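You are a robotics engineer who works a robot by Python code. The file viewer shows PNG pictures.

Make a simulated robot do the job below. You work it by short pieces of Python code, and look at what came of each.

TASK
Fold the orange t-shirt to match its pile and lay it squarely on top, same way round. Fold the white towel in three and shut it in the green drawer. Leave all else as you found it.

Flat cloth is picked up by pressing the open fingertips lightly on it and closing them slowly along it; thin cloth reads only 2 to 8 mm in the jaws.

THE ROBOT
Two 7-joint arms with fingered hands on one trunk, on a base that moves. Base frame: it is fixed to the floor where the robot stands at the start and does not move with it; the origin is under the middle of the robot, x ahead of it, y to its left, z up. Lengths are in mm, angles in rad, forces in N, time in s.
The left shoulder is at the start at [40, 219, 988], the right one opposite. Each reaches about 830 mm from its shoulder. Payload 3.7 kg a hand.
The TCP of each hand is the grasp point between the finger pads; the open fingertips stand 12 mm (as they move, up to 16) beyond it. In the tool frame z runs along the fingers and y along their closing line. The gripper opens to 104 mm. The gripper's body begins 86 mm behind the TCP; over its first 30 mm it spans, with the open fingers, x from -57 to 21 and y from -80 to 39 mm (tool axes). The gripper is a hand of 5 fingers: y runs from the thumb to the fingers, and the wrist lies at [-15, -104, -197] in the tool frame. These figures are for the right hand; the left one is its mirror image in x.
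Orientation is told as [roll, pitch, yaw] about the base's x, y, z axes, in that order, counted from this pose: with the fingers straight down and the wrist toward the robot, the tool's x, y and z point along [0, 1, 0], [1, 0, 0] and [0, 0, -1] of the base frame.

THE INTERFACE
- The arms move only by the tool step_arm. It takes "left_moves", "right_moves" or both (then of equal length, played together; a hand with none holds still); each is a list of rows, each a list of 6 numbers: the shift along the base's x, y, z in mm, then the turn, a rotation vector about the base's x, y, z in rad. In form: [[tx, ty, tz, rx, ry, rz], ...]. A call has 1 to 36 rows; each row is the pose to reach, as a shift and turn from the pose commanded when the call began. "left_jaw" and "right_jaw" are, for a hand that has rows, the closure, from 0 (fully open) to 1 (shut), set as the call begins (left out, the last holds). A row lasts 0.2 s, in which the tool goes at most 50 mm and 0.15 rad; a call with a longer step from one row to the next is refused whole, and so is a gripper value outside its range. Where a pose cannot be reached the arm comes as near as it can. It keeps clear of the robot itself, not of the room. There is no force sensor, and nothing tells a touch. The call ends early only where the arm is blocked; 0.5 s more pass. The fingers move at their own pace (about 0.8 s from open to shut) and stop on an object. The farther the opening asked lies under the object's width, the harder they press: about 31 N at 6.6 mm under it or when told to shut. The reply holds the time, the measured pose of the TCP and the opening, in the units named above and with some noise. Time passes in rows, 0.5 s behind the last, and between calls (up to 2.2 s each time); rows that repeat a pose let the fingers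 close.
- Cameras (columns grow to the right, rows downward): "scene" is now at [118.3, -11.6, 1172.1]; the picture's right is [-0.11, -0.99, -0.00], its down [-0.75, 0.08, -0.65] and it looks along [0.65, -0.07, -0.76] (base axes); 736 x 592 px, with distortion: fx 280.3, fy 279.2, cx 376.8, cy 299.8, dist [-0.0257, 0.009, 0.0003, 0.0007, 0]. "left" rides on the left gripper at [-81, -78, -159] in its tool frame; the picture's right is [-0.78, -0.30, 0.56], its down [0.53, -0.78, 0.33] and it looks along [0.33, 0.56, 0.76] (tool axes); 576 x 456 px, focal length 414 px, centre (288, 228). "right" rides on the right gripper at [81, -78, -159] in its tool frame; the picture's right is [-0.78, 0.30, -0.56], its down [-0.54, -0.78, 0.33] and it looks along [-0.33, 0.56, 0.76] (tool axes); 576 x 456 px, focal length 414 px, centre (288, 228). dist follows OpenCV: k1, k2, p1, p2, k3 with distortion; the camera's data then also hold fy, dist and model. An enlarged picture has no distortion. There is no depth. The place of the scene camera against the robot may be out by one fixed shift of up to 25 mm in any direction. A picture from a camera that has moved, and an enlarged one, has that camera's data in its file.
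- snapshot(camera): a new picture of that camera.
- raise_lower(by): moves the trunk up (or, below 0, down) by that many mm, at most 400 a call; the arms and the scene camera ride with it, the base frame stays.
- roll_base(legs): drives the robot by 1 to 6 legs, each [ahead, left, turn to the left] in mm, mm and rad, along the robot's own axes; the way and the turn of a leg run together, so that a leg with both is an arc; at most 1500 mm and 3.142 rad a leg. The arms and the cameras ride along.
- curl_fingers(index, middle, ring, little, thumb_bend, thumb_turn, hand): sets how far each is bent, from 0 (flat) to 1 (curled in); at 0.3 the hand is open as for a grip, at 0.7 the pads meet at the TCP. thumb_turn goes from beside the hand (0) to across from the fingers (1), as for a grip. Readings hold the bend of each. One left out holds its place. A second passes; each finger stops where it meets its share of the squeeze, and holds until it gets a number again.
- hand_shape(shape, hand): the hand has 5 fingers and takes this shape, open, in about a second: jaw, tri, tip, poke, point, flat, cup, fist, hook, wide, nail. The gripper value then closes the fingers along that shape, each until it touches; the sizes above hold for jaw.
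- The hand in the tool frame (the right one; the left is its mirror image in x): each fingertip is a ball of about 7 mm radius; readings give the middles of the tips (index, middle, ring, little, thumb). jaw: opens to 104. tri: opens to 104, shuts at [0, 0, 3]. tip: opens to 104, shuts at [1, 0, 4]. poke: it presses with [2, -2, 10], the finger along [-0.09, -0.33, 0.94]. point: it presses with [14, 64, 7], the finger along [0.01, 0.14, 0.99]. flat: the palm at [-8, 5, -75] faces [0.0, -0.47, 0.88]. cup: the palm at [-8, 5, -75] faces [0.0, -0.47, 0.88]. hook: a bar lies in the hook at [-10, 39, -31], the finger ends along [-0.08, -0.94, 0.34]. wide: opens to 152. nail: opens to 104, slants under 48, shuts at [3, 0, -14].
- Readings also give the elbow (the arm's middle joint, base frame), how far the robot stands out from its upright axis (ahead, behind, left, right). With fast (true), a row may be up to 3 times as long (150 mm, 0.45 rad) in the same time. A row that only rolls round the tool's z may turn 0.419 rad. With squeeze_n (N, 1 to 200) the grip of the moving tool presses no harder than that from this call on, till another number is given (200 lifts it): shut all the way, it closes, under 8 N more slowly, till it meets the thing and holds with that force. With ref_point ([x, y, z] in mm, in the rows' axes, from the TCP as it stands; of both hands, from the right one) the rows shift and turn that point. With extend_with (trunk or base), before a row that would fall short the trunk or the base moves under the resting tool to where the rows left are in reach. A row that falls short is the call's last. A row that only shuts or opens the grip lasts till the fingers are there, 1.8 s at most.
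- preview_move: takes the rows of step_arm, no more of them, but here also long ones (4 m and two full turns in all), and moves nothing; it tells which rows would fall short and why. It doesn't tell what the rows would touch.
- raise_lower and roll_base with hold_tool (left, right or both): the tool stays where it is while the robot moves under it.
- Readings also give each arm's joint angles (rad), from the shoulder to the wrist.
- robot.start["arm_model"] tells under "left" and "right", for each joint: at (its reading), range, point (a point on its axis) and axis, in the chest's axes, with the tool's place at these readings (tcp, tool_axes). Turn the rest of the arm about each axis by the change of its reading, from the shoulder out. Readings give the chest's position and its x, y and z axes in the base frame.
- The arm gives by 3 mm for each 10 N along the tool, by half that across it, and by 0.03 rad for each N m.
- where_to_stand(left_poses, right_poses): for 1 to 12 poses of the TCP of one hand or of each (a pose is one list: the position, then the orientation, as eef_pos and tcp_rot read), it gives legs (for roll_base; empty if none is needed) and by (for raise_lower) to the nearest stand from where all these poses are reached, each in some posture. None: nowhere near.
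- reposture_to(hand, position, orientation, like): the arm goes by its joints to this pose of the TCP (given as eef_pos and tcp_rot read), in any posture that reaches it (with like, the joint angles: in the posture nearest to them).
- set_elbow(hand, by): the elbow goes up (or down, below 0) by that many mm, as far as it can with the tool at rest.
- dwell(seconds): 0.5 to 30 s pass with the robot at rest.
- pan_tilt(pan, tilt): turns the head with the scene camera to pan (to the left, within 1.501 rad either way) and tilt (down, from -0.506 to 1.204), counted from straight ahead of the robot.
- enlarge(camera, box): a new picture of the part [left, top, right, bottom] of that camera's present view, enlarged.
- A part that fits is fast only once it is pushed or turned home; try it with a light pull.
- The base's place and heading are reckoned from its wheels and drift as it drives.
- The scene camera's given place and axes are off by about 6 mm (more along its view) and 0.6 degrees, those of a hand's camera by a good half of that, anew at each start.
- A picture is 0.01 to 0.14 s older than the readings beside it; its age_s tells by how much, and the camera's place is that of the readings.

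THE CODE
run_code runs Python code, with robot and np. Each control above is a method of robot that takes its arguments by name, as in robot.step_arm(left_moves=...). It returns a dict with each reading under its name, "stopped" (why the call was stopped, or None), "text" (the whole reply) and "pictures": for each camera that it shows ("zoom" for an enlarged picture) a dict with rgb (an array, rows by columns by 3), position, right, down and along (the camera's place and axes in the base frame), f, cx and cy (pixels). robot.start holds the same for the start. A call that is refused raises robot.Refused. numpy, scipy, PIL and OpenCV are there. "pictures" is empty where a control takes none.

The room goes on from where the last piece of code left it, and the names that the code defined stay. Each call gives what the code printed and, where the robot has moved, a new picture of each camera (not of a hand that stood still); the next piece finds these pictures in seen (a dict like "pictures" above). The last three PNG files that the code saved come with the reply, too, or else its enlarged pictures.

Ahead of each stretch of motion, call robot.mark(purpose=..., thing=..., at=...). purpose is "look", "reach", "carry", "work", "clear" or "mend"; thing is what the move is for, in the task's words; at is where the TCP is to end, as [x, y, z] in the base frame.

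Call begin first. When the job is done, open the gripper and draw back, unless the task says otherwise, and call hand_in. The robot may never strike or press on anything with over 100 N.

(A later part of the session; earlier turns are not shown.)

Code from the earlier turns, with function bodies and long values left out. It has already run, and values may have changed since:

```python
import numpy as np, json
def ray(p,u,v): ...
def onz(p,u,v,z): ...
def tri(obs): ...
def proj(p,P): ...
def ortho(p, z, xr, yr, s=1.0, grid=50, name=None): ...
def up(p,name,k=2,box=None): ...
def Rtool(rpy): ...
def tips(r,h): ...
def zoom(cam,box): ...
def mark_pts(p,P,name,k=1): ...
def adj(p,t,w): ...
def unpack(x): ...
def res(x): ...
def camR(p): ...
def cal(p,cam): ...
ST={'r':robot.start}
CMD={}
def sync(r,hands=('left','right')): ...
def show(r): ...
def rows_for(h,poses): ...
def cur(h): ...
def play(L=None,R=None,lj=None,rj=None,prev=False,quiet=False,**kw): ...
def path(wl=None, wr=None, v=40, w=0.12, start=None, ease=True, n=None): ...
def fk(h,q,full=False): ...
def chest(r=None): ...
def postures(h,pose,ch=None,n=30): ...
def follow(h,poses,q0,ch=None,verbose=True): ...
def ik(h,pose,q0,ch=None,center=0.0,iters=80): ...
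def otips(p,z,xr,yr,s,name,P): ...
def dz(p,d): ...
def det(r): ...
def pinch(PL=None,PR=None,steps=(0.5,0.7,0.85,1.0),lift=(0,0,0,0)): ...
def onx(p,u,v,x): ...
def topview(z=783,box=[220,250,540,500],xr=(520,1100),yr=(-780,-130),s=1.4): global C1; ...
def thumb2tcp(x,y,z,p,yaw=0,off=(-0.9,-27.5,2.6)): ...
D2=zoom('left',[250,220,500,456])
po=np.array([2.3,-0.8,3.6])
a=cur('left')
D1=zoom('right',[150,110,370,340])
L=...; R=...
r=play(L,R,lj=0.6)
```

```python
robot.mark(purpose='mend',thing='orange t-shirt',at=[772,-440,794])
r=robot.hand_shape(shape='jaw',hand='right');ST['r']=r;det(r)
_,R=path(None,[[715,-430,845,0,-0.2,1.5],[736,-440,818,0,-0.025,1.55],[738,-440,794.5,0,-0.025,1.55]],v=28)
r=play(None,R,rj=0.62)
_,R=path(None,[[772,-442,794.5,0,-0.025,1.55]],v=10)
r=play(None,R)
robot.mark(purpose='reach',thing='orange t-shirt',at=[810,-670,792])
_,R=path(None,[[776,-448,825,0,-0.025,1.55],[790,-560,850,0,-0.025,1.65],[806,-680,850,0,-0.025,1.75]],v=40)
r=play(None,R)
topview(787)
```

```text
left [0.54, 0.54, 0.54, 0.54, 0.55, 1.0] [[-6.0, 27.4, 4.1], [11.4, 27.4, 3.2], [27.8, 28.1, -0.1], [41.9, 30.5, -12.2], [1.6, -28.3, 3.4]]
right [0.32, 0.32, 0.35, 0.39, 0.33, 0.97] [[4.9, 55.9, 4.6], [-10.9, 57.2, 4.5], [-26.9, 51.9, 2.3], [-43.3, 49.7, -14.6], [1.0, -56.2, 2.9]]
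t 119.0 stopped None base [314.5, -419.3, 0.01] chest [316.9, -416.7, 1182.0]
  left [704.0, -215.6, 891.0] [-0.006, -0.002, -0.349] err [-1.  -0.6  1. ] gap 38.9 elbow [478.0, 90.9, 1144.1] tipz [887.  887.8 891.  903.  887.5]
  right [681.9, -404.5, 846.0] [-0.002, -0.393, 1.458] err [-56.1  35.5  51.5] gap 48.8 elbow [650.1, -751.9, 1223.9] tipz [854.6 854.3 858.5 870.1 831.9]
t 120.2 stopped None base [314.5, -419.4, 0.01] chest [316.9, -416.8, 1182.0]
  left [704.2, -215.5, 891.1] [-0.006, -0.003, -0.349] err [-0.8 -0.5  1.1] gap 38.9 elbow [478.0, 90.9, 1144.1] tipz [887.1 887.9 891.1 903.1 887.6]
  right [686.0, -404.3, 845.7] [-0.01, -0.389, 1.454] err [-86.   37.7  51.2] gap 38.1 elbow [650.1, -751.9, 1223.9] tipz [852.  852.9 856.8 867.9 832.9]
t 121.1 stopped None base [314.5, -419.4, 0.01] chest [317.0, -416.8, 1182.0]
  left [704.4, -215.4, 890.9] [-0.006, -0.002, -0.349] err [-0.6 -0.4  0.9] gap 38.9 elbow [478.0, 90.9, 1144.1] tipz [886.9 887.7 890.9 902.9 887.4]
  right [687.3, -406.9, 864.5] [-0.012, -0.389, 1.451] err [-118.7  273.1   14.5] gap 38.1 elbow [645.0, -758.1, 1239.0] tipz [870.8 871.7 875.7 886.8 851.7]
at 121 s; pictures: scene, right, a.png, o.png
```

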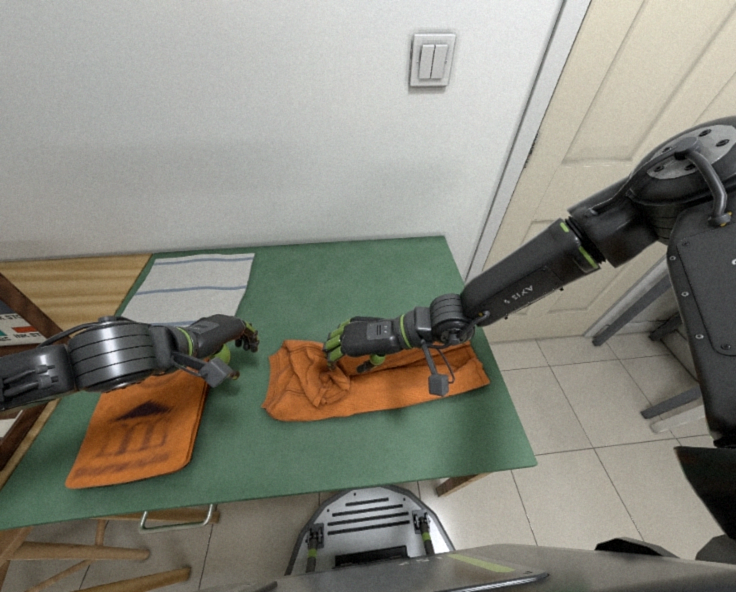

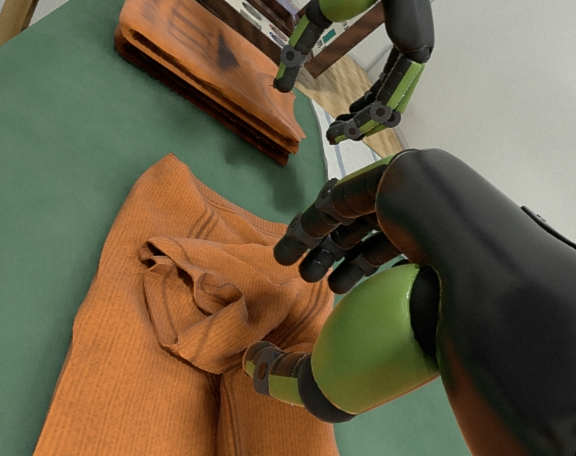

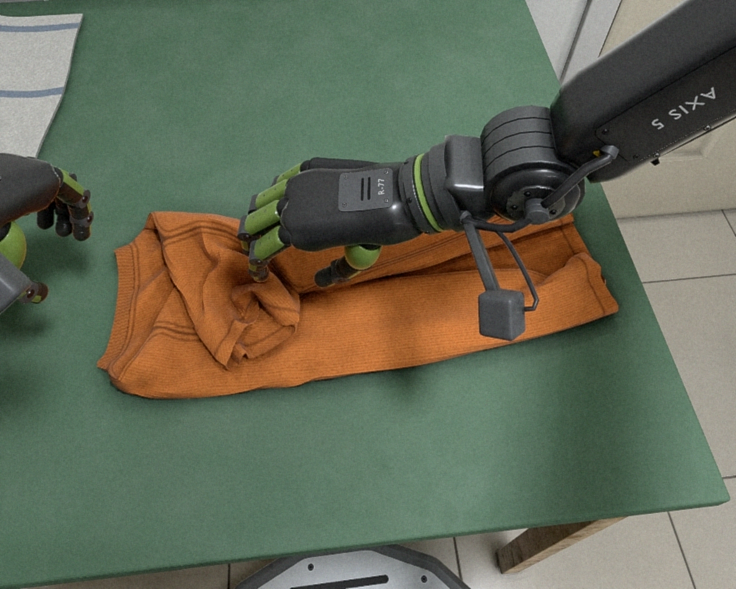

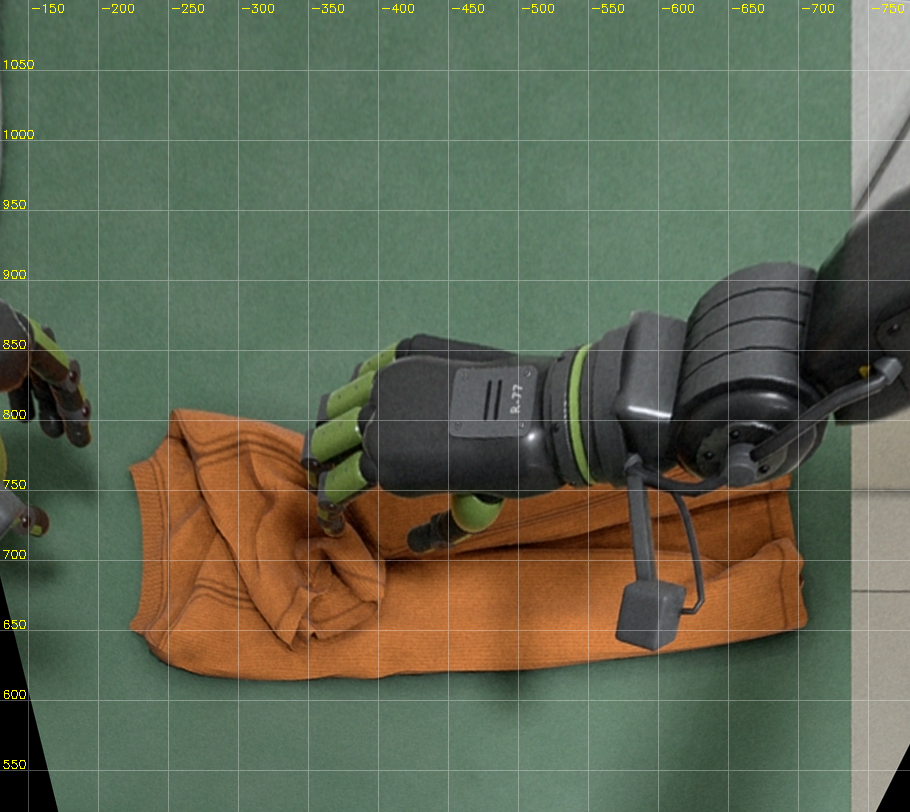

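```python
print(ST['r']['text'])
```

```text
time_s: 121.1
left_eef_pos: [704.4, -215.4, 890.9]
left_tcp_rot: [-0.006, -0.002, -0.349]
left_finger_gap: 38.9
left_shape: jaw
left_bend: [0.54, 0.54, 0.54, 0.54, 0.55, 1.0]
left_fingertips: [[-6.0, 27.4, 4.1], [11.4, 27.4, 3.2], [27.8, 28.1, -0.1], [41.9, 30.5, -12.2], [1.6, -28.3, 3.4]]
left_joint angles: [1.292, 1.203, -1.649, 2.346, 0.707, -0.995, 1.026]
left_elbow: [478.0, 90.9, 1144.1]
right_eef_pos: [687.3, -406.9, 864.5]
right_tcp_rot: [-0.012, -0.389, 1.451]
right_finger_gap: 38.1
right_shape: jaw
right_bend: [0.55, 0.55, 0.55, 0.54, 0.54, 1.0]
right_fingertips: [[5.6, 27.4, 4.4], [-11.5, 27.4, 3.6], [-26.5, 27.9, -0.3], [-43.5, 29.6, -11.4], [0.0, -26.5, 3.0]]
right_joint angles: [1.824, 0.435, -2.562, 1.977, -1.567, -0.365, 3.019]
right_elbow: [645.0, -758.1, 1239.0]
right hand out of reach, approached as far as the arm can: row 2 (row 2: joint 3, 7 at its end (1 is at the shoulder); short by 38.0 mm and 0.017 rad)
right joints allow a turn about the tool's z of: [0.0, 0.0]
trunk travel left (down, up): [-419.0, 52.0]
robot x, y, heading: [314.5, -419.4, 0.01]
stands out: [460.0, 330.0, 570.0, 420.0]
chest position: [317.0, -416.8, 1182.0]
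chest axes: [[1.0, 0.0072, -0.002], [-0.0072, 1.0, -0.0009], [0.002, 0.0009, 1.0]]
head pan, tilt: [-0.11, 0.86]
at 121 s; pictures: none, as the robot has not moved
```

```python
sync(ST['r'],['right'])
_play=play
def play(L=None,R=None,prev=False,check=True,**kw):
    if prev: return _play(L,R,prev=True)
    if check and max(len(X) for X in (L,R) if X is not None)>1:
        a={}
        if L is not None:a['left_moves']=rows_for('left',L)
        if R is not None:a['right_moves']=rows_for('right',R)
        t=robot.preview_move(**a)['text']
        if 'every row' not in t: print(t);raise RuntimeError('not in reach; nothing moved')
    r=_play(L,R,**kw)
    if 'out of reach' in r['text'] or any(np.linalg.norm(np.array(r[h+'_eef_pos'])-CMD[h][0])>15 for h in CMD):
        print(r['text']);sync(r);raise RuntimeError('fell short')
    return r
def jpath(h,q1,n=11):
    q0=np.array(ST['r'][h+'_joint angles']);cp,cR=chest()
    for s in np.linspace(0,1,n):
        T,A,pts,ax=fk(h,q0+(q1-q0)*s,True);print((cp+cR@T).round(),(cR@A)[:,2].round(2),'wrist',(cp+cR@pts[5]).round(),'elbow',(cp+cR@pts[3]).round())
tgt=[736,-445,870,0,-0.025,1.5]
o=postures('right',tgt)
q1,e,el=ik('right',tgt,[1.45,0.5,-1.8,1.6,1.9,-0.7,-0.6]);print(q1,e,el);jpath('right',q1)
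```

```text
[ 0.97  0.61 -1.16  1.8   1.4  -1.1  -0.49] [ 585. -801. 1036.] 0.71
   [ 0.76  0.5  -0.87  1.8  -1.88  1.31  2.59] [ 564. -773.  984.] 0.41
   [ 1.02  0.63 -1.23  1.8  -1.7   1.05  2.65] [ 590. -805. 1048.] 0.35
[ 1.498  0.638 -1.863  1.798  1.75  -0.632 -0.498] 0.0012879497601793425 [ 623.956 -806.534 1157.786]
[ 687. -406.  866.] [ 0.06  0.38 -0.92] wrist [ 678. -578. 1009.] elbow [ 646. -757. 1240.]
[ 725. -395.  878.] [ 0.2  0.4 -0.9] wrist [ 683. -570. 1012.] elbow [ 645. -761. 1231.]
[ 761. -395.  886.] [ 0.32  0.36 -0.88] wrist [ 689. -562. 1016.] elbow [ 644. -766. 1222.]
[ 792. -405.  887.] [ 0.41  0.28 -0.87] wrist [ 694. -556. 1020.] elbow [ 643. -771. 1213.]
[ 813. -421.  882.] [ 0.44  0.16 -0.88] wrist [ 700. -551. 1025.] elbow [ 641. -776. 1205.]
[ 823. -440.  873.] [ 0.43  0.05 -0.9 ] wrist [ 707. -548. 1031.] elbow [ 639. -781. 1196.]
[ 820. -456.  862.] [ 0.37 -0.05 -0.93] wrist [ 714. -546. 1037.] elbow [ 637. -786. 1188.]
[ 806. -466.  853.] [ 0.28 -0.11 -0.95] wrist [ 721. -546. 1044.] elbow [ 634. -791. 1180.]
[ 785. -467.  850.] [ 0.18 -0.12 -0.98] wrist [ 728. -548. 1051.] elbow [ 631. -796. 1172.]
[ 760. -460.  854.] [ 0.09 -0.07 -0.99] wrist [ 736. -551. 1058.] elbow [ 628. -801. 1165.]
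[ 736. -445.  870.] [ 0.    0.02 -1.  ] wrist [ 743. -555. 1065.] elbow [ 624. -807. 1158.]
at 121 s; pictures: none, as the robot has not moved
```

```python
robot.mark(purpose='mend',thing='orange t-shirt',at=[772,-440,794])
tgt=[736,-445,875,0,-0.025,1.5]
q1,e,el=ik('right',tgt,[1.2,0.62,-1.45,1.8,1.55,-0.9,-0.5])
r=robot.reposture_to(hand='right',position=tgt[:3],orientation=tgt[3:],like=[float(v) for v in q1]);sync(r,['right']);show(r);print(r['right_joint angles'])
_,R=path(None,[[737,-442,818,0,-0.025,1.55],[738,-441,794.5,0,-0.025,1.55]],v=28)
r=play(None,R)
_,R=path(None,[[772,-442,794.5,0,-0.025,1.55]],v=10)
r=play(None,R)
robot.mark(purpose='reach',thing='orange t-shirt',at=[810,-670,792])
_,R=path(None,[[776,-448,825,0,-0.025,1.55],[790,-560,850,0,-0.025,1.65],[806,-680,850,0,-0.025,1.75]],v=40)
r=play(None,R);print(r['right_joint angles'])
topview(787)
```

```text
t 125.5 stopped None base [314.5, -419.4, 0.01] chest [316.9, -417.1, 1182.0]
  left [704.2, -215.6, 891.3] [-0.006, -0.003, -0.349] err [-0.8 -0.6  1.3] gap 38.9 elbow [477.9, 91.1, 1145.0] tipz [887.3 888.1 891.3 903.3 887.8]
  right [735.7, -445.1, 874.9] [-0.003, -0.024, 1.501] err [0. 0. 0.] gap 38.1 elbow [601.9, -814.1, 1086.0] tipz [871.1 872.  875.9 887.1 871.3]
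[1.183, 0.661, -1.435, 1.815, 1.522, -0.918, -0.454]
t 127.0 stopped None base [314.5, -419.4, 0.01] chest [316.4, -417.0, 1182.0]
  left [703.9, -215.5, 891.4] [-0.004, -0.003, -0.349] err [-1.1 -0.5  1.4] gap 38.9 elbow [477.9, 91.1, 1145.0] tipz [887.4 888.2 891.5 903.5 887.9]
  right [738.1, -441.0, 795.7] [0.005, -0.025, 1.546] err [0.1 0.  1.2] gap 38.9 elbow [596.1, -795.0, 1045.9] tipz [792.4 793.5 796.6 807.6 792. ]
t 128.3 stopped None base [314.5, -419.4, 0.01] chest [316.5, -416.8, 1182.0]
  left [704.2, -215.5, 891.2] [-0.006, -0.003, -0.349] err [-0.8 -0.5  1.2] gap 38.9 elbow [478.1, 91.2, 1144.1] tipz [887.2 888.  891.2 903.2 887.7]
  right [771.0, -442.0, 795.5] [0.007, -0.024, 1.548] err [-1.  0.  1.] gap 38.7 elbow [605.0, -778.9, 1044.8] tipz [792.2 792.4 796.3 807.3 791.8]
t 131.2 stopped None base [314.5, -419.4, 0.01] chest [317.1, -417.8, 1182.0]
  left [704.1, -216.1, 891.2] [-0.004, -0.002, -0.349] err [-0.9 -1.1  1.2] gap 38.9 elbow [478.1, 91.0, 1145.0] tipz [887.2 888.  891.2 903.3 887.7]
  right [806.4, -679.8, 850.1] [0.002, -0.024, 1.749] err [0.4 0.2 0.1] gap 36.6 elbow [560.0, -863.0, 1091.0] tipz [846.8 847.  851.  862.1 846.8]
[1.119, 0.86, -1.262, 1.222, 1.988, -1.361, -1.527]
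at 131 s; pictures: scene, right, a.png, o.png
```

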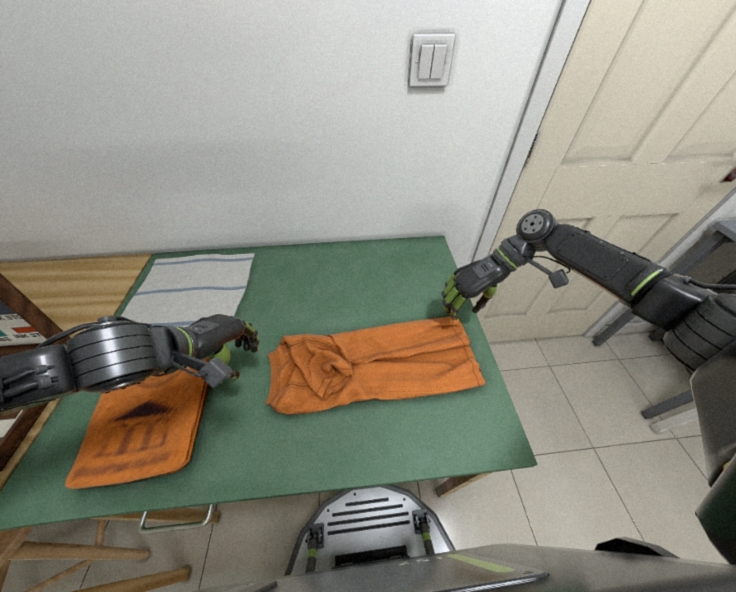

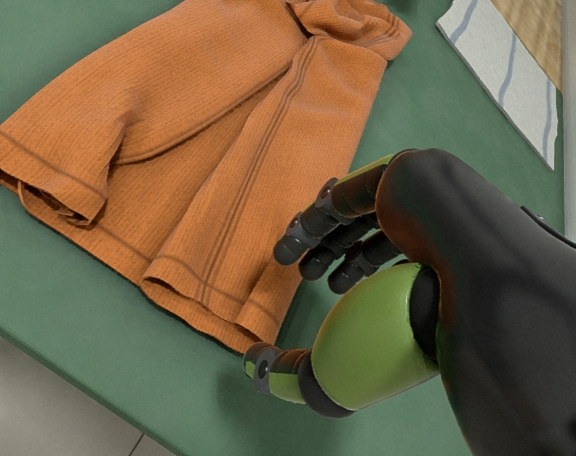

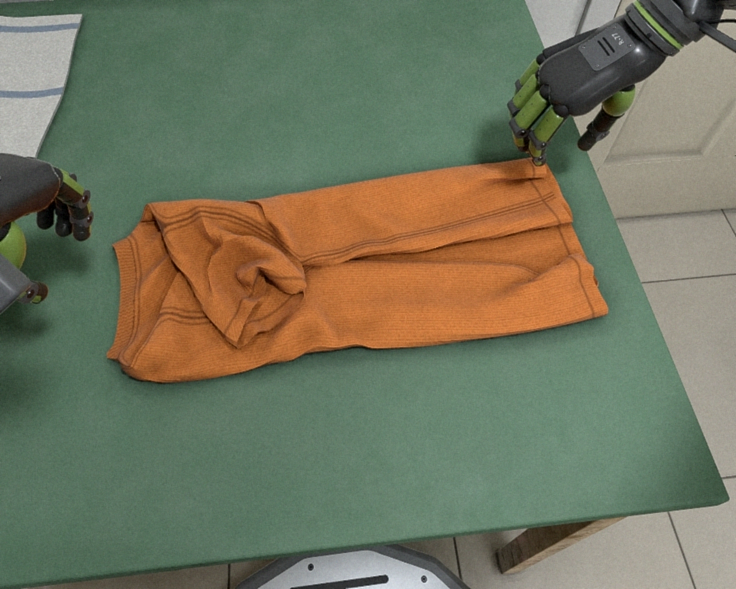

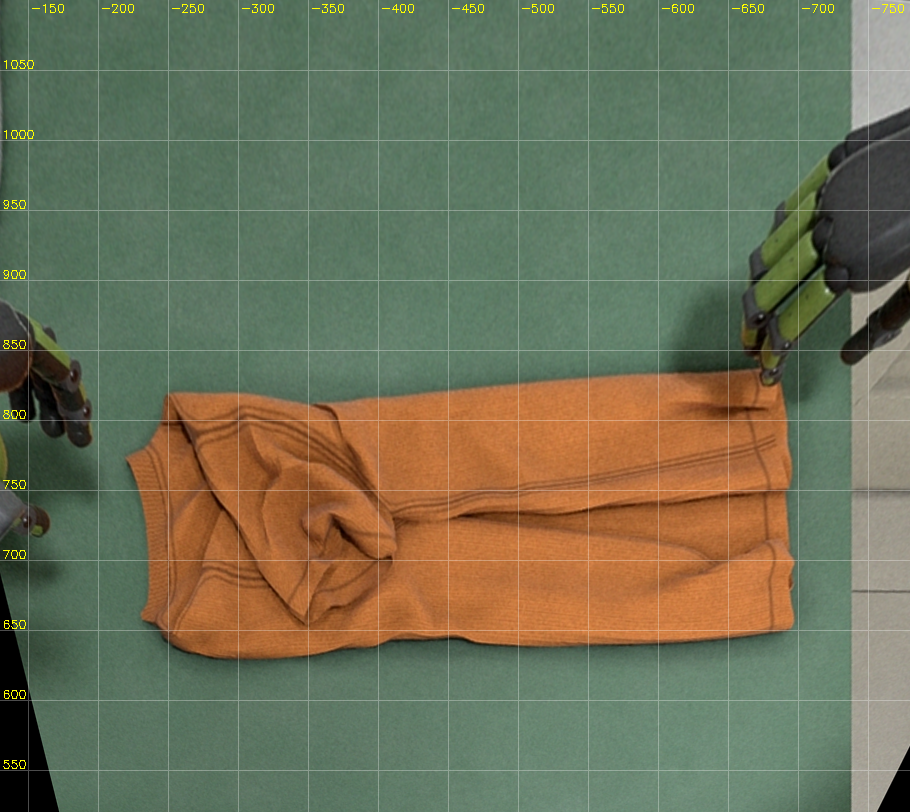

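```python
G1=zoom('scene',[260,320,380,420]);G2=zoom('left',[376,0,576,260]);G3=zoom('right',[240,0,430,110])
```

```text
at 131 s; pictures: 180_zoom.png, 181_zoom.png, 182_zoom.png
```

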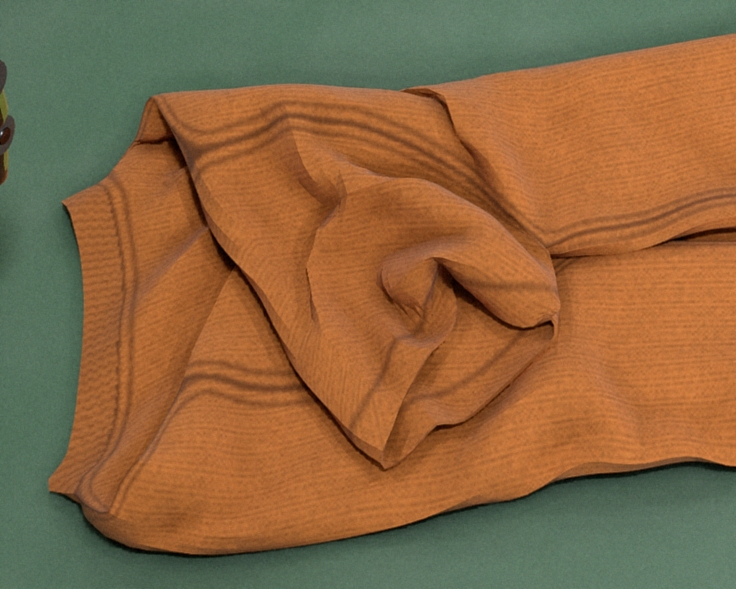

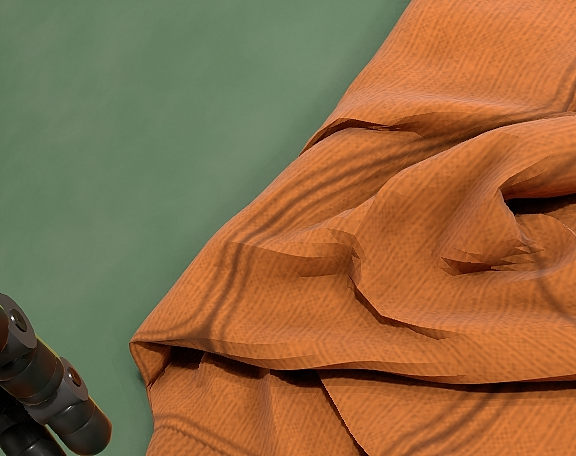

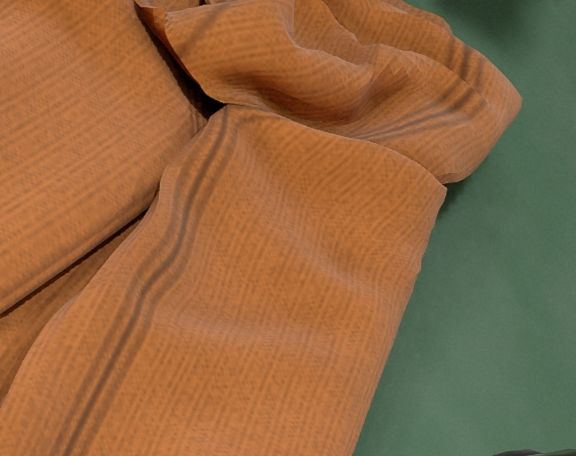

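```python
g1=cal(G1,'scene');g2=cal(G2,'left')
for n,a,b in [('arch',(437,258),(502,190)),('ruck',(341,196),(357,250)),('seam',(287,112),(235,243)),('shoulder corner',(153,97),(131,343)),('roll',(385,275),(441,262)),('ridge end',(316,322),(447,338))]:
    print(n,tri([(g1,*a),(g2,*b)]))
```

```text
arch (array([ 717.4, -370.5,  815.4]), [np.float64(0.9), np.float64(0.9)])
ruck (array([ 748.3, -333.8,  810.1]), [np.float64(2.1), np.float64(2.1)])
seam (array([ 786.7, -312.3,  815.5]), [np.float64(0.1), np.float64(0.1)])
shoulder corner (array([ 807.5, -255.4,  801.5]), [np.float64(0.8), np.float64(0.8)])
roll (array([ 725.1, -348.3,  794.3]), [np.float64(0.8), np.float64(0.8)])
ridge end (array([ 703.5, -324.7,  801.7]), [np.float64(0.7), np.float64(0.7)])
at 131 s; pictures: none, as the robot has not moved
```

```python
robot.mark(purpose='work',thing='orange t-shirt',at=[685,-372,803])
fo=(2.7,27.4,3.7)
L,_=path([thumb2tcp(745,-335,850,0.2,-0.2,fo),thumb2tcp(741,-356,820,0.3,-0.15,fo),thumb2tcp(739,-358,796,0.3,-0.15,fo)],None,v=35)
r=play(L,None)
L,_=path([thumb2tcp(710,-376,795,0.3,-0.15,fo)],None,v=10)
r=play(L,None)
L,_=path([thumb2tcp(706,-382,822,0.28,-0.2,fo),[675,-420,858,0,0.15,-0.45]],None,v=30)
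r=play(L,None);print(r['left_joint angles'])
topview(787)
```

```text
t 133.7 stopped None base [314.5, -419.4, 0.01] chest [317.9, -418.9, 1181.8]
  left [712.9, -356.1, 808.6] [-0.002, 0.297, -0.153] err [-0.9  0.8  1. ] gap 38.9 elbow [615.1, -49.9, 1080.0] tipz [796.7 797.5 800.4 811.3 813.6]
  right [806.3, -680.5, 849.6] [0.004, -0.024, 1.747] err [ 0.3 -0.5 -0.4] gap 36.6 elbow [559.2, -864.1, 1090.9] tipz [846.3 846.5 850.5 861.5 846.3]
t 135.0 stopped None base [314.5, -419.4, 0.01] chest [317.9, -419.1, 1181.8]
  left [683.3, -374.6, 808.1] [0.0, 0.298, -0.152] err [-1.5  0.3  1.5] gap 39.0 elbow [618.1, -63.1, 1070.1] tipz [796.1 797.  799.9 810.8 813.2]
  right [806.3, -680.6, 849.5] [0.004, -0.024, 1.747] err [ 0.3 -0.6 -0.5] gap 36.6 elbow [559.2, -864.1, 1090.9] tipz [846.2 846.4 850.4 861.4 846.2]
t 136.7 stopped None base [314.5, -419.4, 0.01] chest [317.9, -419.2, 1181.8]
  left [673.9, -419.6, 859.3] [0.002, 0.152, -0.452] err [-1.1  0.4  1.3] gap 39.0 elbow [634.9, -81.1, 1093.2] tipz [851.1 852.  855.2 866.8 860.2]
  right [806.3, -680.5, 849.6] [0.004, -0.024, 1.747] err [ 0.3 -0.5 -0.4] gap 36.6 elbow [559.2, -864.1, 1090.9] tipz [846.3 846.5 850.5 861.5 846.3]
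[1.272, 0.433, -1.679, 2.131, 0.737, -1.382, 1.319]
at 137 s; pictures: scene, left, a.png, o.png
```

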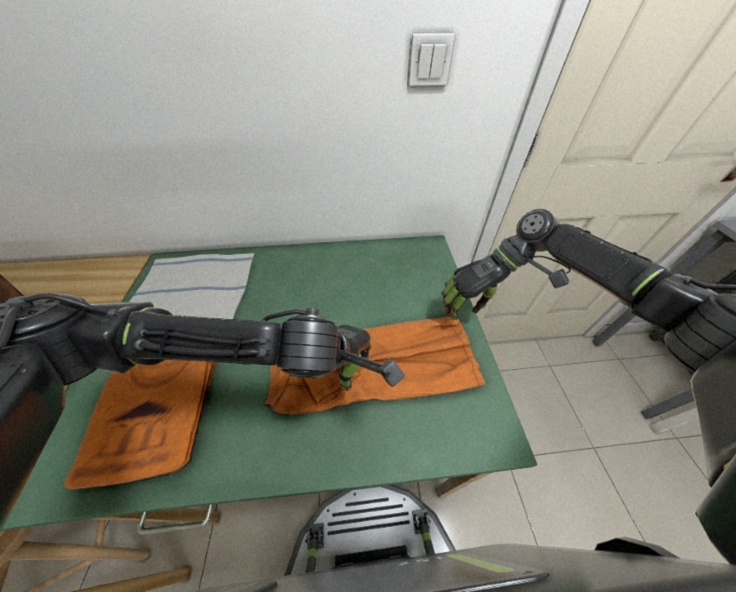

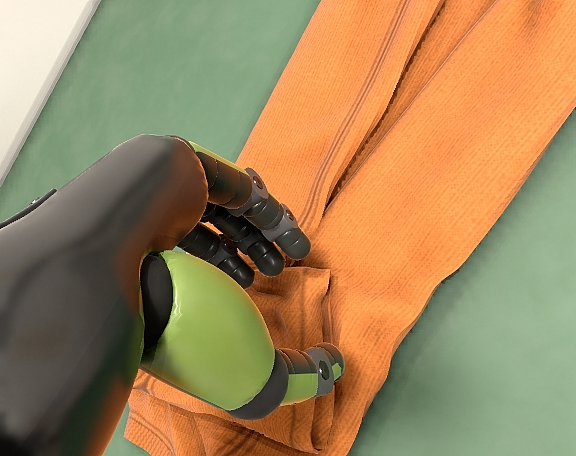

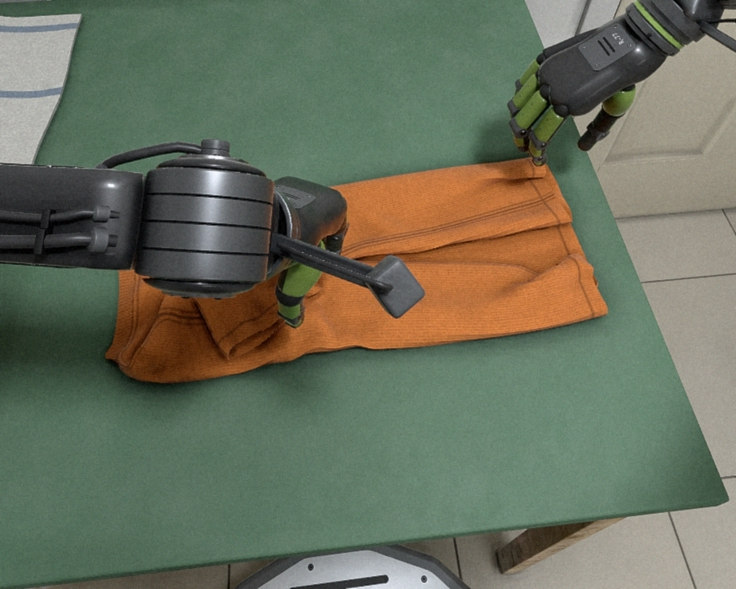

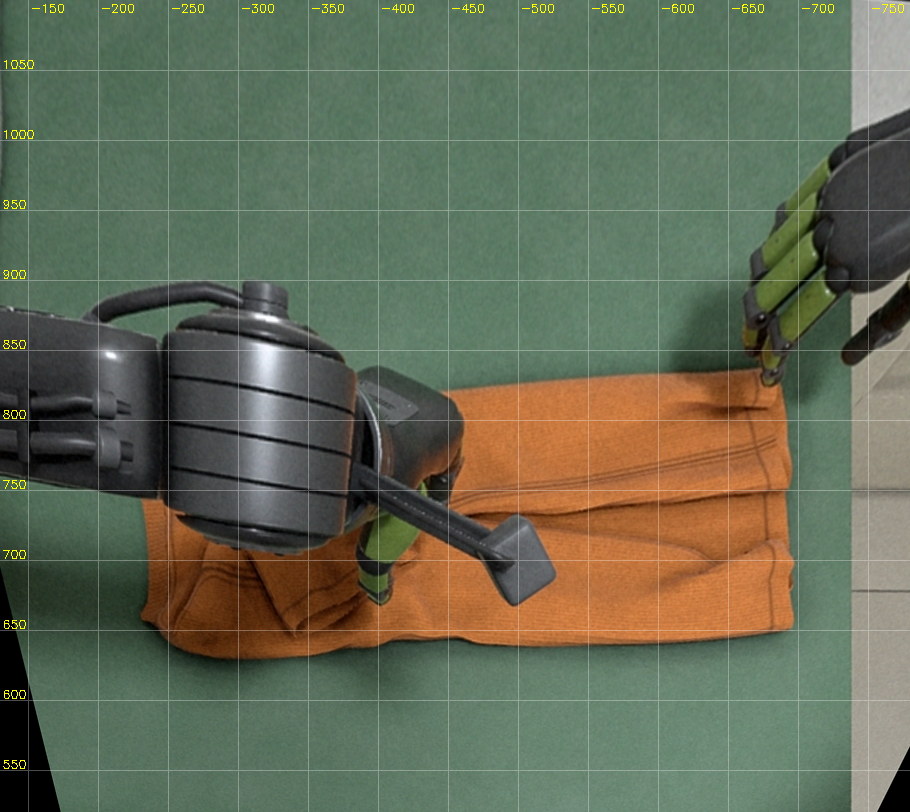

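```python
PL=[673,-677,789.5,0,0.01,-1.51];PR=[806,-669,790.5,0,-0.06,1.63]
robot.mark(purpose='reach',thing='orange t-shirt',at=PL[:3])
L,R=path([[672,-560,845,0,0.08,-1.1],[673,-668,820,0,0.01,-1.49],dz(PL,10),PL],[[806,-678,850,0,-0.03,1.72],[806,-671,830,0,-0.05,1.65],dz(PR,10),PR],v=35)
r=play(L,R,lj=0.5,rj=0.5,squeeze_n=12);det(r)
r=pinch(PL,PR,steps=(0.66,0.82,1.0),lift=(0,0,-0.5));show(r);det(r)
```

```text
t 139.5 stopped None base [314.5, -419.4, 0.01] chest [316.5, -419.7, 1181.7]
  left [671.4, -677.2, 792.8] [0.0, 0.011, -1.51] err [-1.6 -0.2  3.3] gap 50.7 elbow [621.0, -288.0, 1036.0] tipz [788.4 788.5 792.5 804.6 791. ]
  right [806.8, -668.9, 793.0] [0.002, -0.059, 1.629] err [0.8 0.1 2.5] gap 51.5 elbow [554.1, -856.0, 1063.0] tipz [790.9 791.  794.8 807.2 787.1]
left [0.5, 0.5, 0.5, 0.5, 0.5, 1.0] [[-6.0, 32.9, 4.0], [11.3, 32.5, 3.9], [27.8, 32.3, -0.1], [42.2, 35.0, -12.2], [0.3, -33.5, 2.2]]
right [0.5, 0.5, 0.5, 0.5, 0.51, 1.0] [[6.0, 32.4, 4.0], [-10.6, 33.2, 3.9], [-27.6, 33.0, 0.1], [-43.0, 35.8, -12.2], [-0.3, -35.0, 3.8]]
0.66 [('left', 25.8, [-1.2, 0.0, 1.9]), ('right', 25.8, [0.5, 0.8, 1.4])]
0.82 [('left', 14.1, [-1.3, 0.2, 2.1]), ('right', 15.8, [0.3, 0.8, 1.4])]
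1.0 [('left', 6.6, [-1.5, 0.2, 2.8]), ('right', 8.8, [0.5, 1.0, 2.0])]
t 143.0 stopped None base [314.5, -419.4, 0.01] chest [316.6, -419.8, 1181.6]
  left [671.5, -676.8, 791.8] [-0.001, 0.011, -1.508] err [-1.5  0.2  2.8] gap 6.6 elbow [620.8, -288.1, 1036.1] tipz [789.1 787.  790.3 803.7 790.8]
  right [806.5, -668.0, 792.0] [0.001, -0.063, 1.628] err [0.5 1.  2. ] gap 8.8 elbow [554.0, -855.1, 1063.1] tipz [789.5 789.8 791.2 805.2 791. ]
left [0.71, 0.69, 0.71, 0.71, 0.66, 1.0] [[-6.4, 6.3, 2.6], [11.5, 9.0, 4.7], [27.8, 4.3, 1.4], [43.6, 5.7, -12.0], [0.0, -8.5, 1.1]]
right [0.7, 0.68, 0.7, 0.7, 0.67, 1.0] [[5.7, 6.4, 2.9], [-11.2, 10.8, 2.9], [-27.2, 6.2, 1.2], [-43.7, 8.1, -12.8], [0.6, -8.3, 0.5]]
at 143 s; pictures: scene, right, left
```

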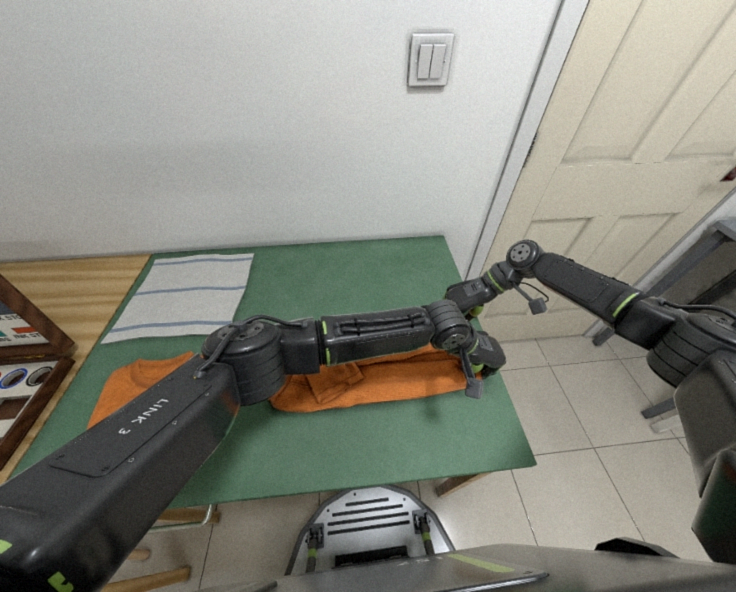

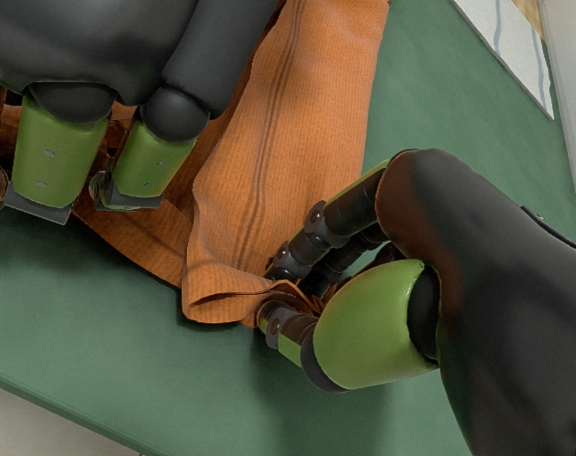

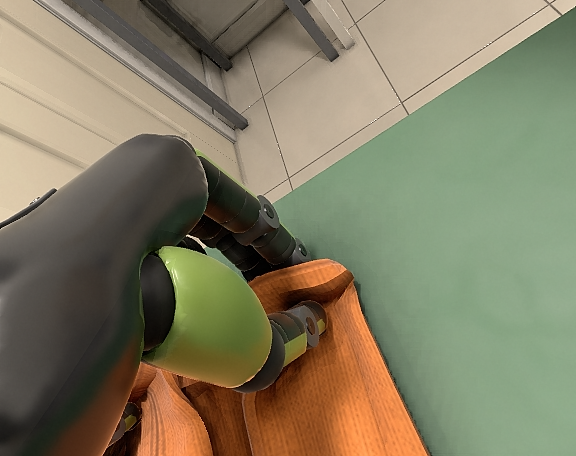

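```python
robot.mark(purpose='work',thing='orange t-shirt',at=[660,-272,815])
L,R=path([[673,-672,825,0,0.0,-1.51],[672,-645,870,0,-0.05,-1.51]],[[806,-664,827,0,-0.05,1.63],[805,-637,872,0,0.0,1.63]],v=25)
r=play(L,R);det(r)
D1=zoom('right',[0,130,380,430]);D2=zoom('left',[130,200,450,456]);D3=zoom('scene',[380,300,520,420])
```

```text
t 145.4 stopped None base [314.5, -419.4, 0.01] chest [317.9, -420.2, 1181.1]
  left [670.8, -644.7, 871.2] [-0.002, -0.045, -1.506] err [-1.2  0.3  1.2] gap 5.4 elbow [645.1, -237.1, 1061.0] tipz [868.9 867.8 870.9 883.4 868.7]
  right [805.7, -636.9, 872.3] [0.007, -0.005, 1.628] err [0.7 0.1 0.3] gap 2.9 elbow [561.1, -865.0, 1098.2] tipz [868.3 869.1 872.  883.5 870.6]
left [0.71, 0.7, 0.71, 0.71, 0.66, 1.0] [[-6.4, 6.3, 2.6], [12.0, 8.1, 3.7], [28.0, 2.3, 0.3], [42.4, 3.7, -12.1], [-0.4, -8.9, 2.1]]
right [0.7, 0.7, 0.71, 0.71, 0.68, 1.0] [[6.9, 6.1, 4.1], [-10.5, 7.2, 3.2], [-27.5, 0.5, 0.1], [-42.3, 3.7, -11.5], [1.0, -8.5, 1.7]]
at 147 s; pictures: scene, right, left, 199_zoom.png, 200_zoom.png, 201_zoom.png
```

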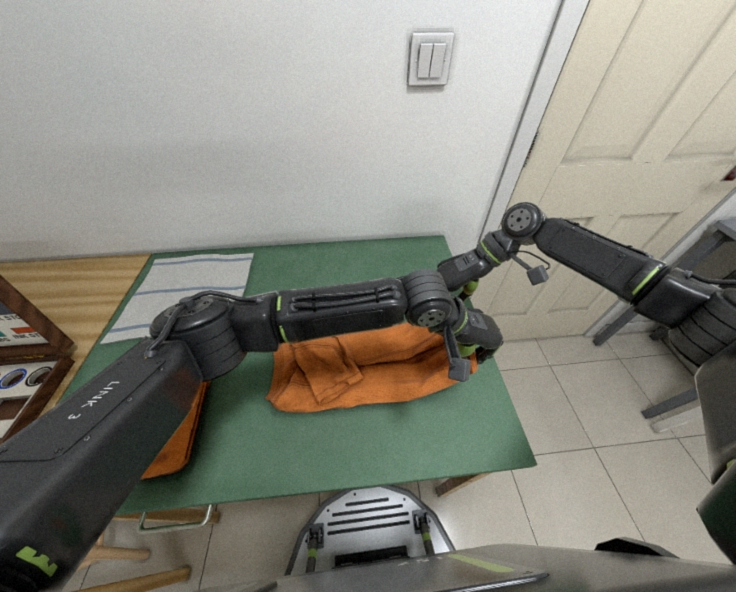

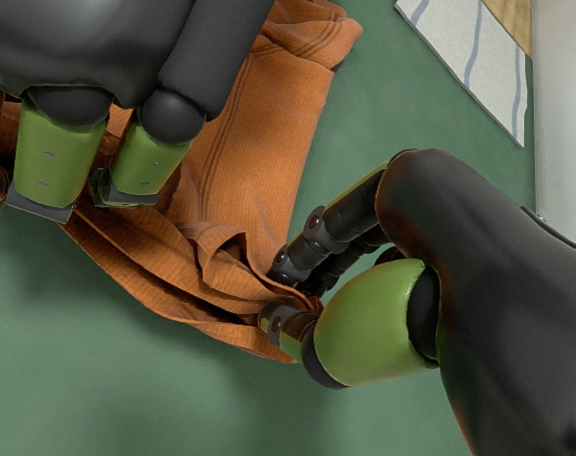

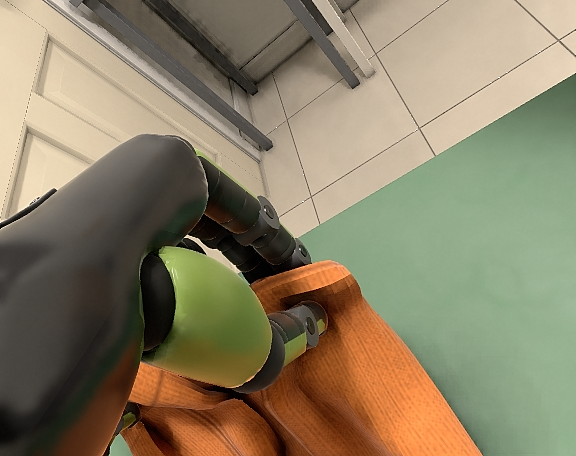

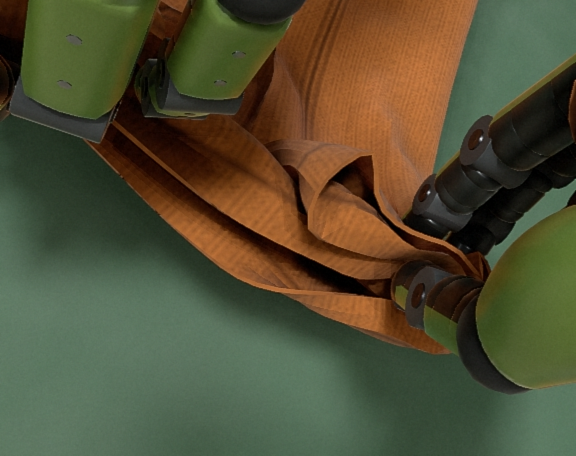

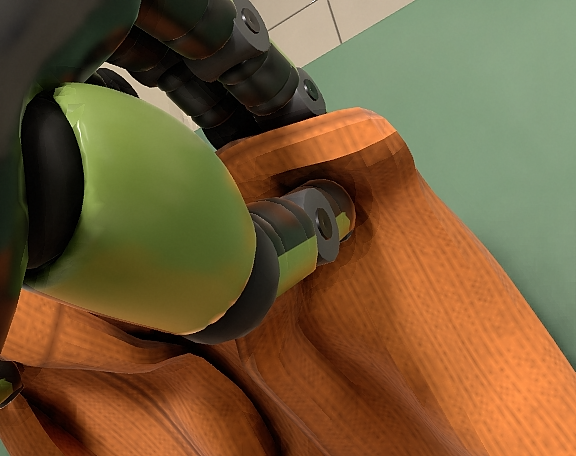

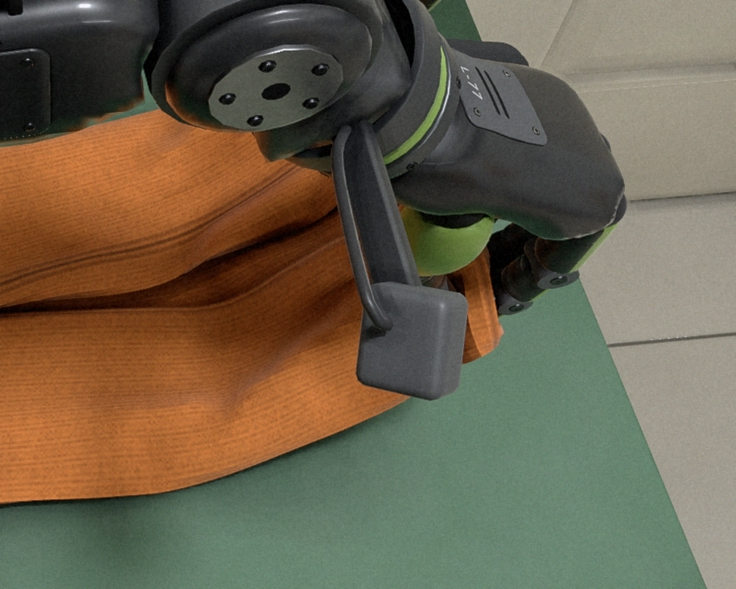

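```python
wl=[[669,-570,925,0,-0.12,-1.51],[665,-470,950,0,-0.2,-1.51],[661,-370,922,0,-0.3,-1.51],[658,-305,868,0,-0.38,-1.51],[657,-278,828,0,-0.42,-1.51]]
wr=[[802,-563,927,0,0.05,1.62],[798,-464,952,0,0.1,1.6],[794,-364,924,0,0.14,1.58],[791,-300,870,0,0.16,1.56],[790,-273,830,0,0.16,1.55]]
L,R=path(wl,wr,v=32)
r=play(L,R);det(r);print(r['left_joint angles'],r['right_joint angles'])
topview(800,box=[200,270,440,460],xr=(560,900),yr=(-560,-140),s=2)
```

```text
t 153.1 stopped None base [314.5, -419.4, 0.01] chest [317.4, -415.6, 1182.0]
  left [656.5, -277.7, 828.8] [-0.003, -0.421, -1.508] err [-0.5  0.3  0.8] gap 5.4 elbow [449.0, 79.0, 1061.0] tipz [829.  828.7 829.4 841.2 823.5]
  right [791.1, -272.9, 829.8] [0.002, 0.157, 1.553] err [ 1.1  0.1 -0.2] gap 2.7 elbow [656.0, -597.9, 1082.9] tipz [824.8 825.5 829.6 840.5 829.5]
left [0.7, 0.69, 0.71, 0.71, 0.66, 1.0] [[-6.4, 6.3, 2.6], [12.0, 8.1, 3.7], [28.0, 2.3, 0.3], [42.4, 3.7, -12.1], [-0.2, -9.4, 1.6]]
right [0.7, 0.7, 0.71, 0.71, 0.68, 1.0] [[6.9, 6.1, 4.1], [-10.5, 7.2, 3.2], [-27.5, 0.5, 0.1], [-42.3, 3.7, -11.5], [1.0, -8.5, 1.7]]
[0.627, 1.117, -1.154, 1.909, 2.176, -0.705, -1.422] [1.248, -0.051, -1.532, 1.037, 1.504, -1.018, -0.527]
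at 154 s; pictures: scene, right, left, a.png, o.png
```

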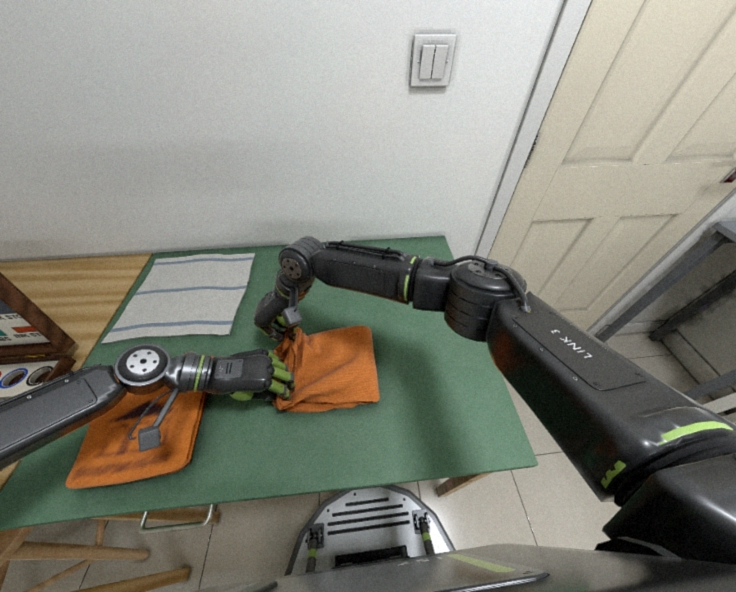

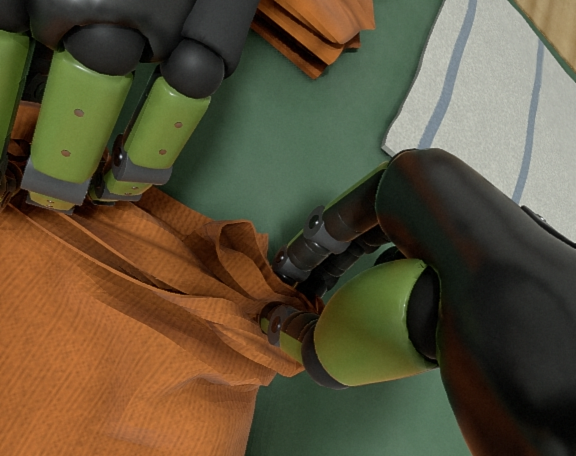

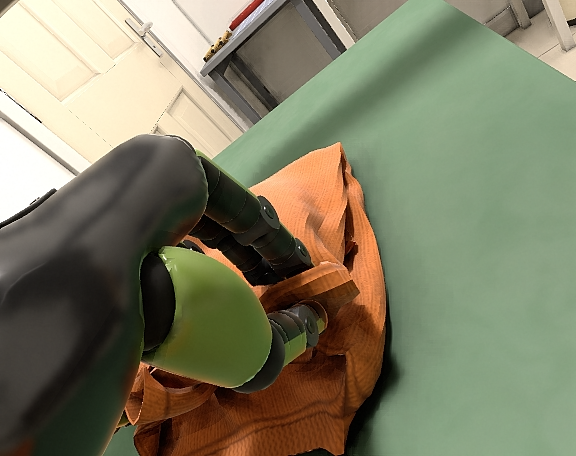

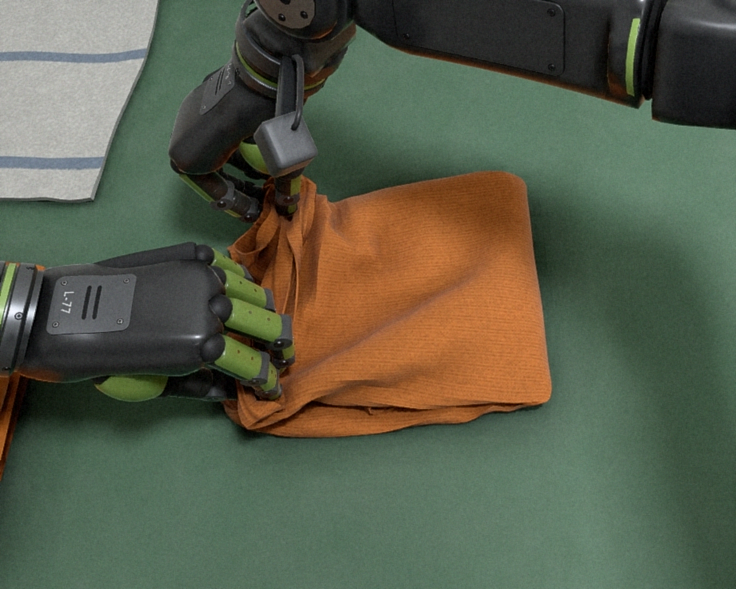

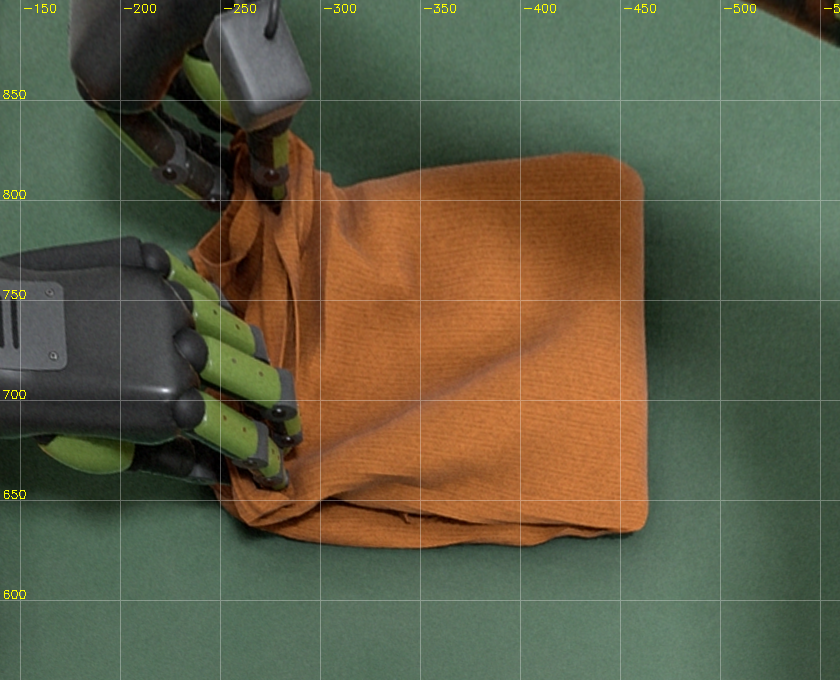

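```python
L,R=path([[655,-270,814,0,-0.42,-1.51]],[[790,-265,814,0,0.16,1.55]],v=10)
r=play(L,R,quiet=True)
robot.mark(purpose='clear',thing='orange t-shirt',at=[655,-230,860])
a=cur('left');b=cur('right')
pr=[(0,0),(4,1),(14,2),(27,3),(38,8),(43,24),(44,42)]
r=play([a+[0,y,z-0,0,0,0] for y,z in pr],[b+[0,y*0.9,z,0,0,0] for y,z in pr],lj=0.62,rj=0.62);det(r)
topview(798,box=[200,270,440,460],xr=(560,900),yr=(-560,-140),s=2)
```

```text
t 160.5 stopped None base [314.5, -419.4, 0.01] chest [316.9, -415.1, 1182.7]
  left [653.4, -225.4, 857.9] [-0.003, -0.421, -1.508] err [-1.6  0.6  1.9] gap 38.2 elbow [424.0, 98.9, 1095.0] tipz [865.2 866.  868.3 880.7 844.1]
  right [791.0, -224.9, 856.1] [0.002, 0.159, 1.545] err [1.  0.5 0.1] gap 39.7 elbow [650.1, -549.0, 1098.0] tipz [847.6 847.8 851.7 862.7 857.8]
left [0.55, 0.55, 0.55, 0.55, 0.55, 1.0] [[-6.1, 27.5, 4.3], [10.7, 27.1, 3.2], [27.1, 27.4, 0.8], [43.4, 29.1, -12.1], [0.7, -27.6, 2.8]]
right [0.55, 0.55, 0.55, 0.55, 0.54, 1.0] [[6.5, 27.4, 4.2], [-11.0, 27.0, 4.1], [-27.2, 27.0, 0.1], [-42.6, 30.2, -11.6], [0.5, -28.6, 2.9]]
at 161 s; pictures: scene, right, left, a.png, o.png
```

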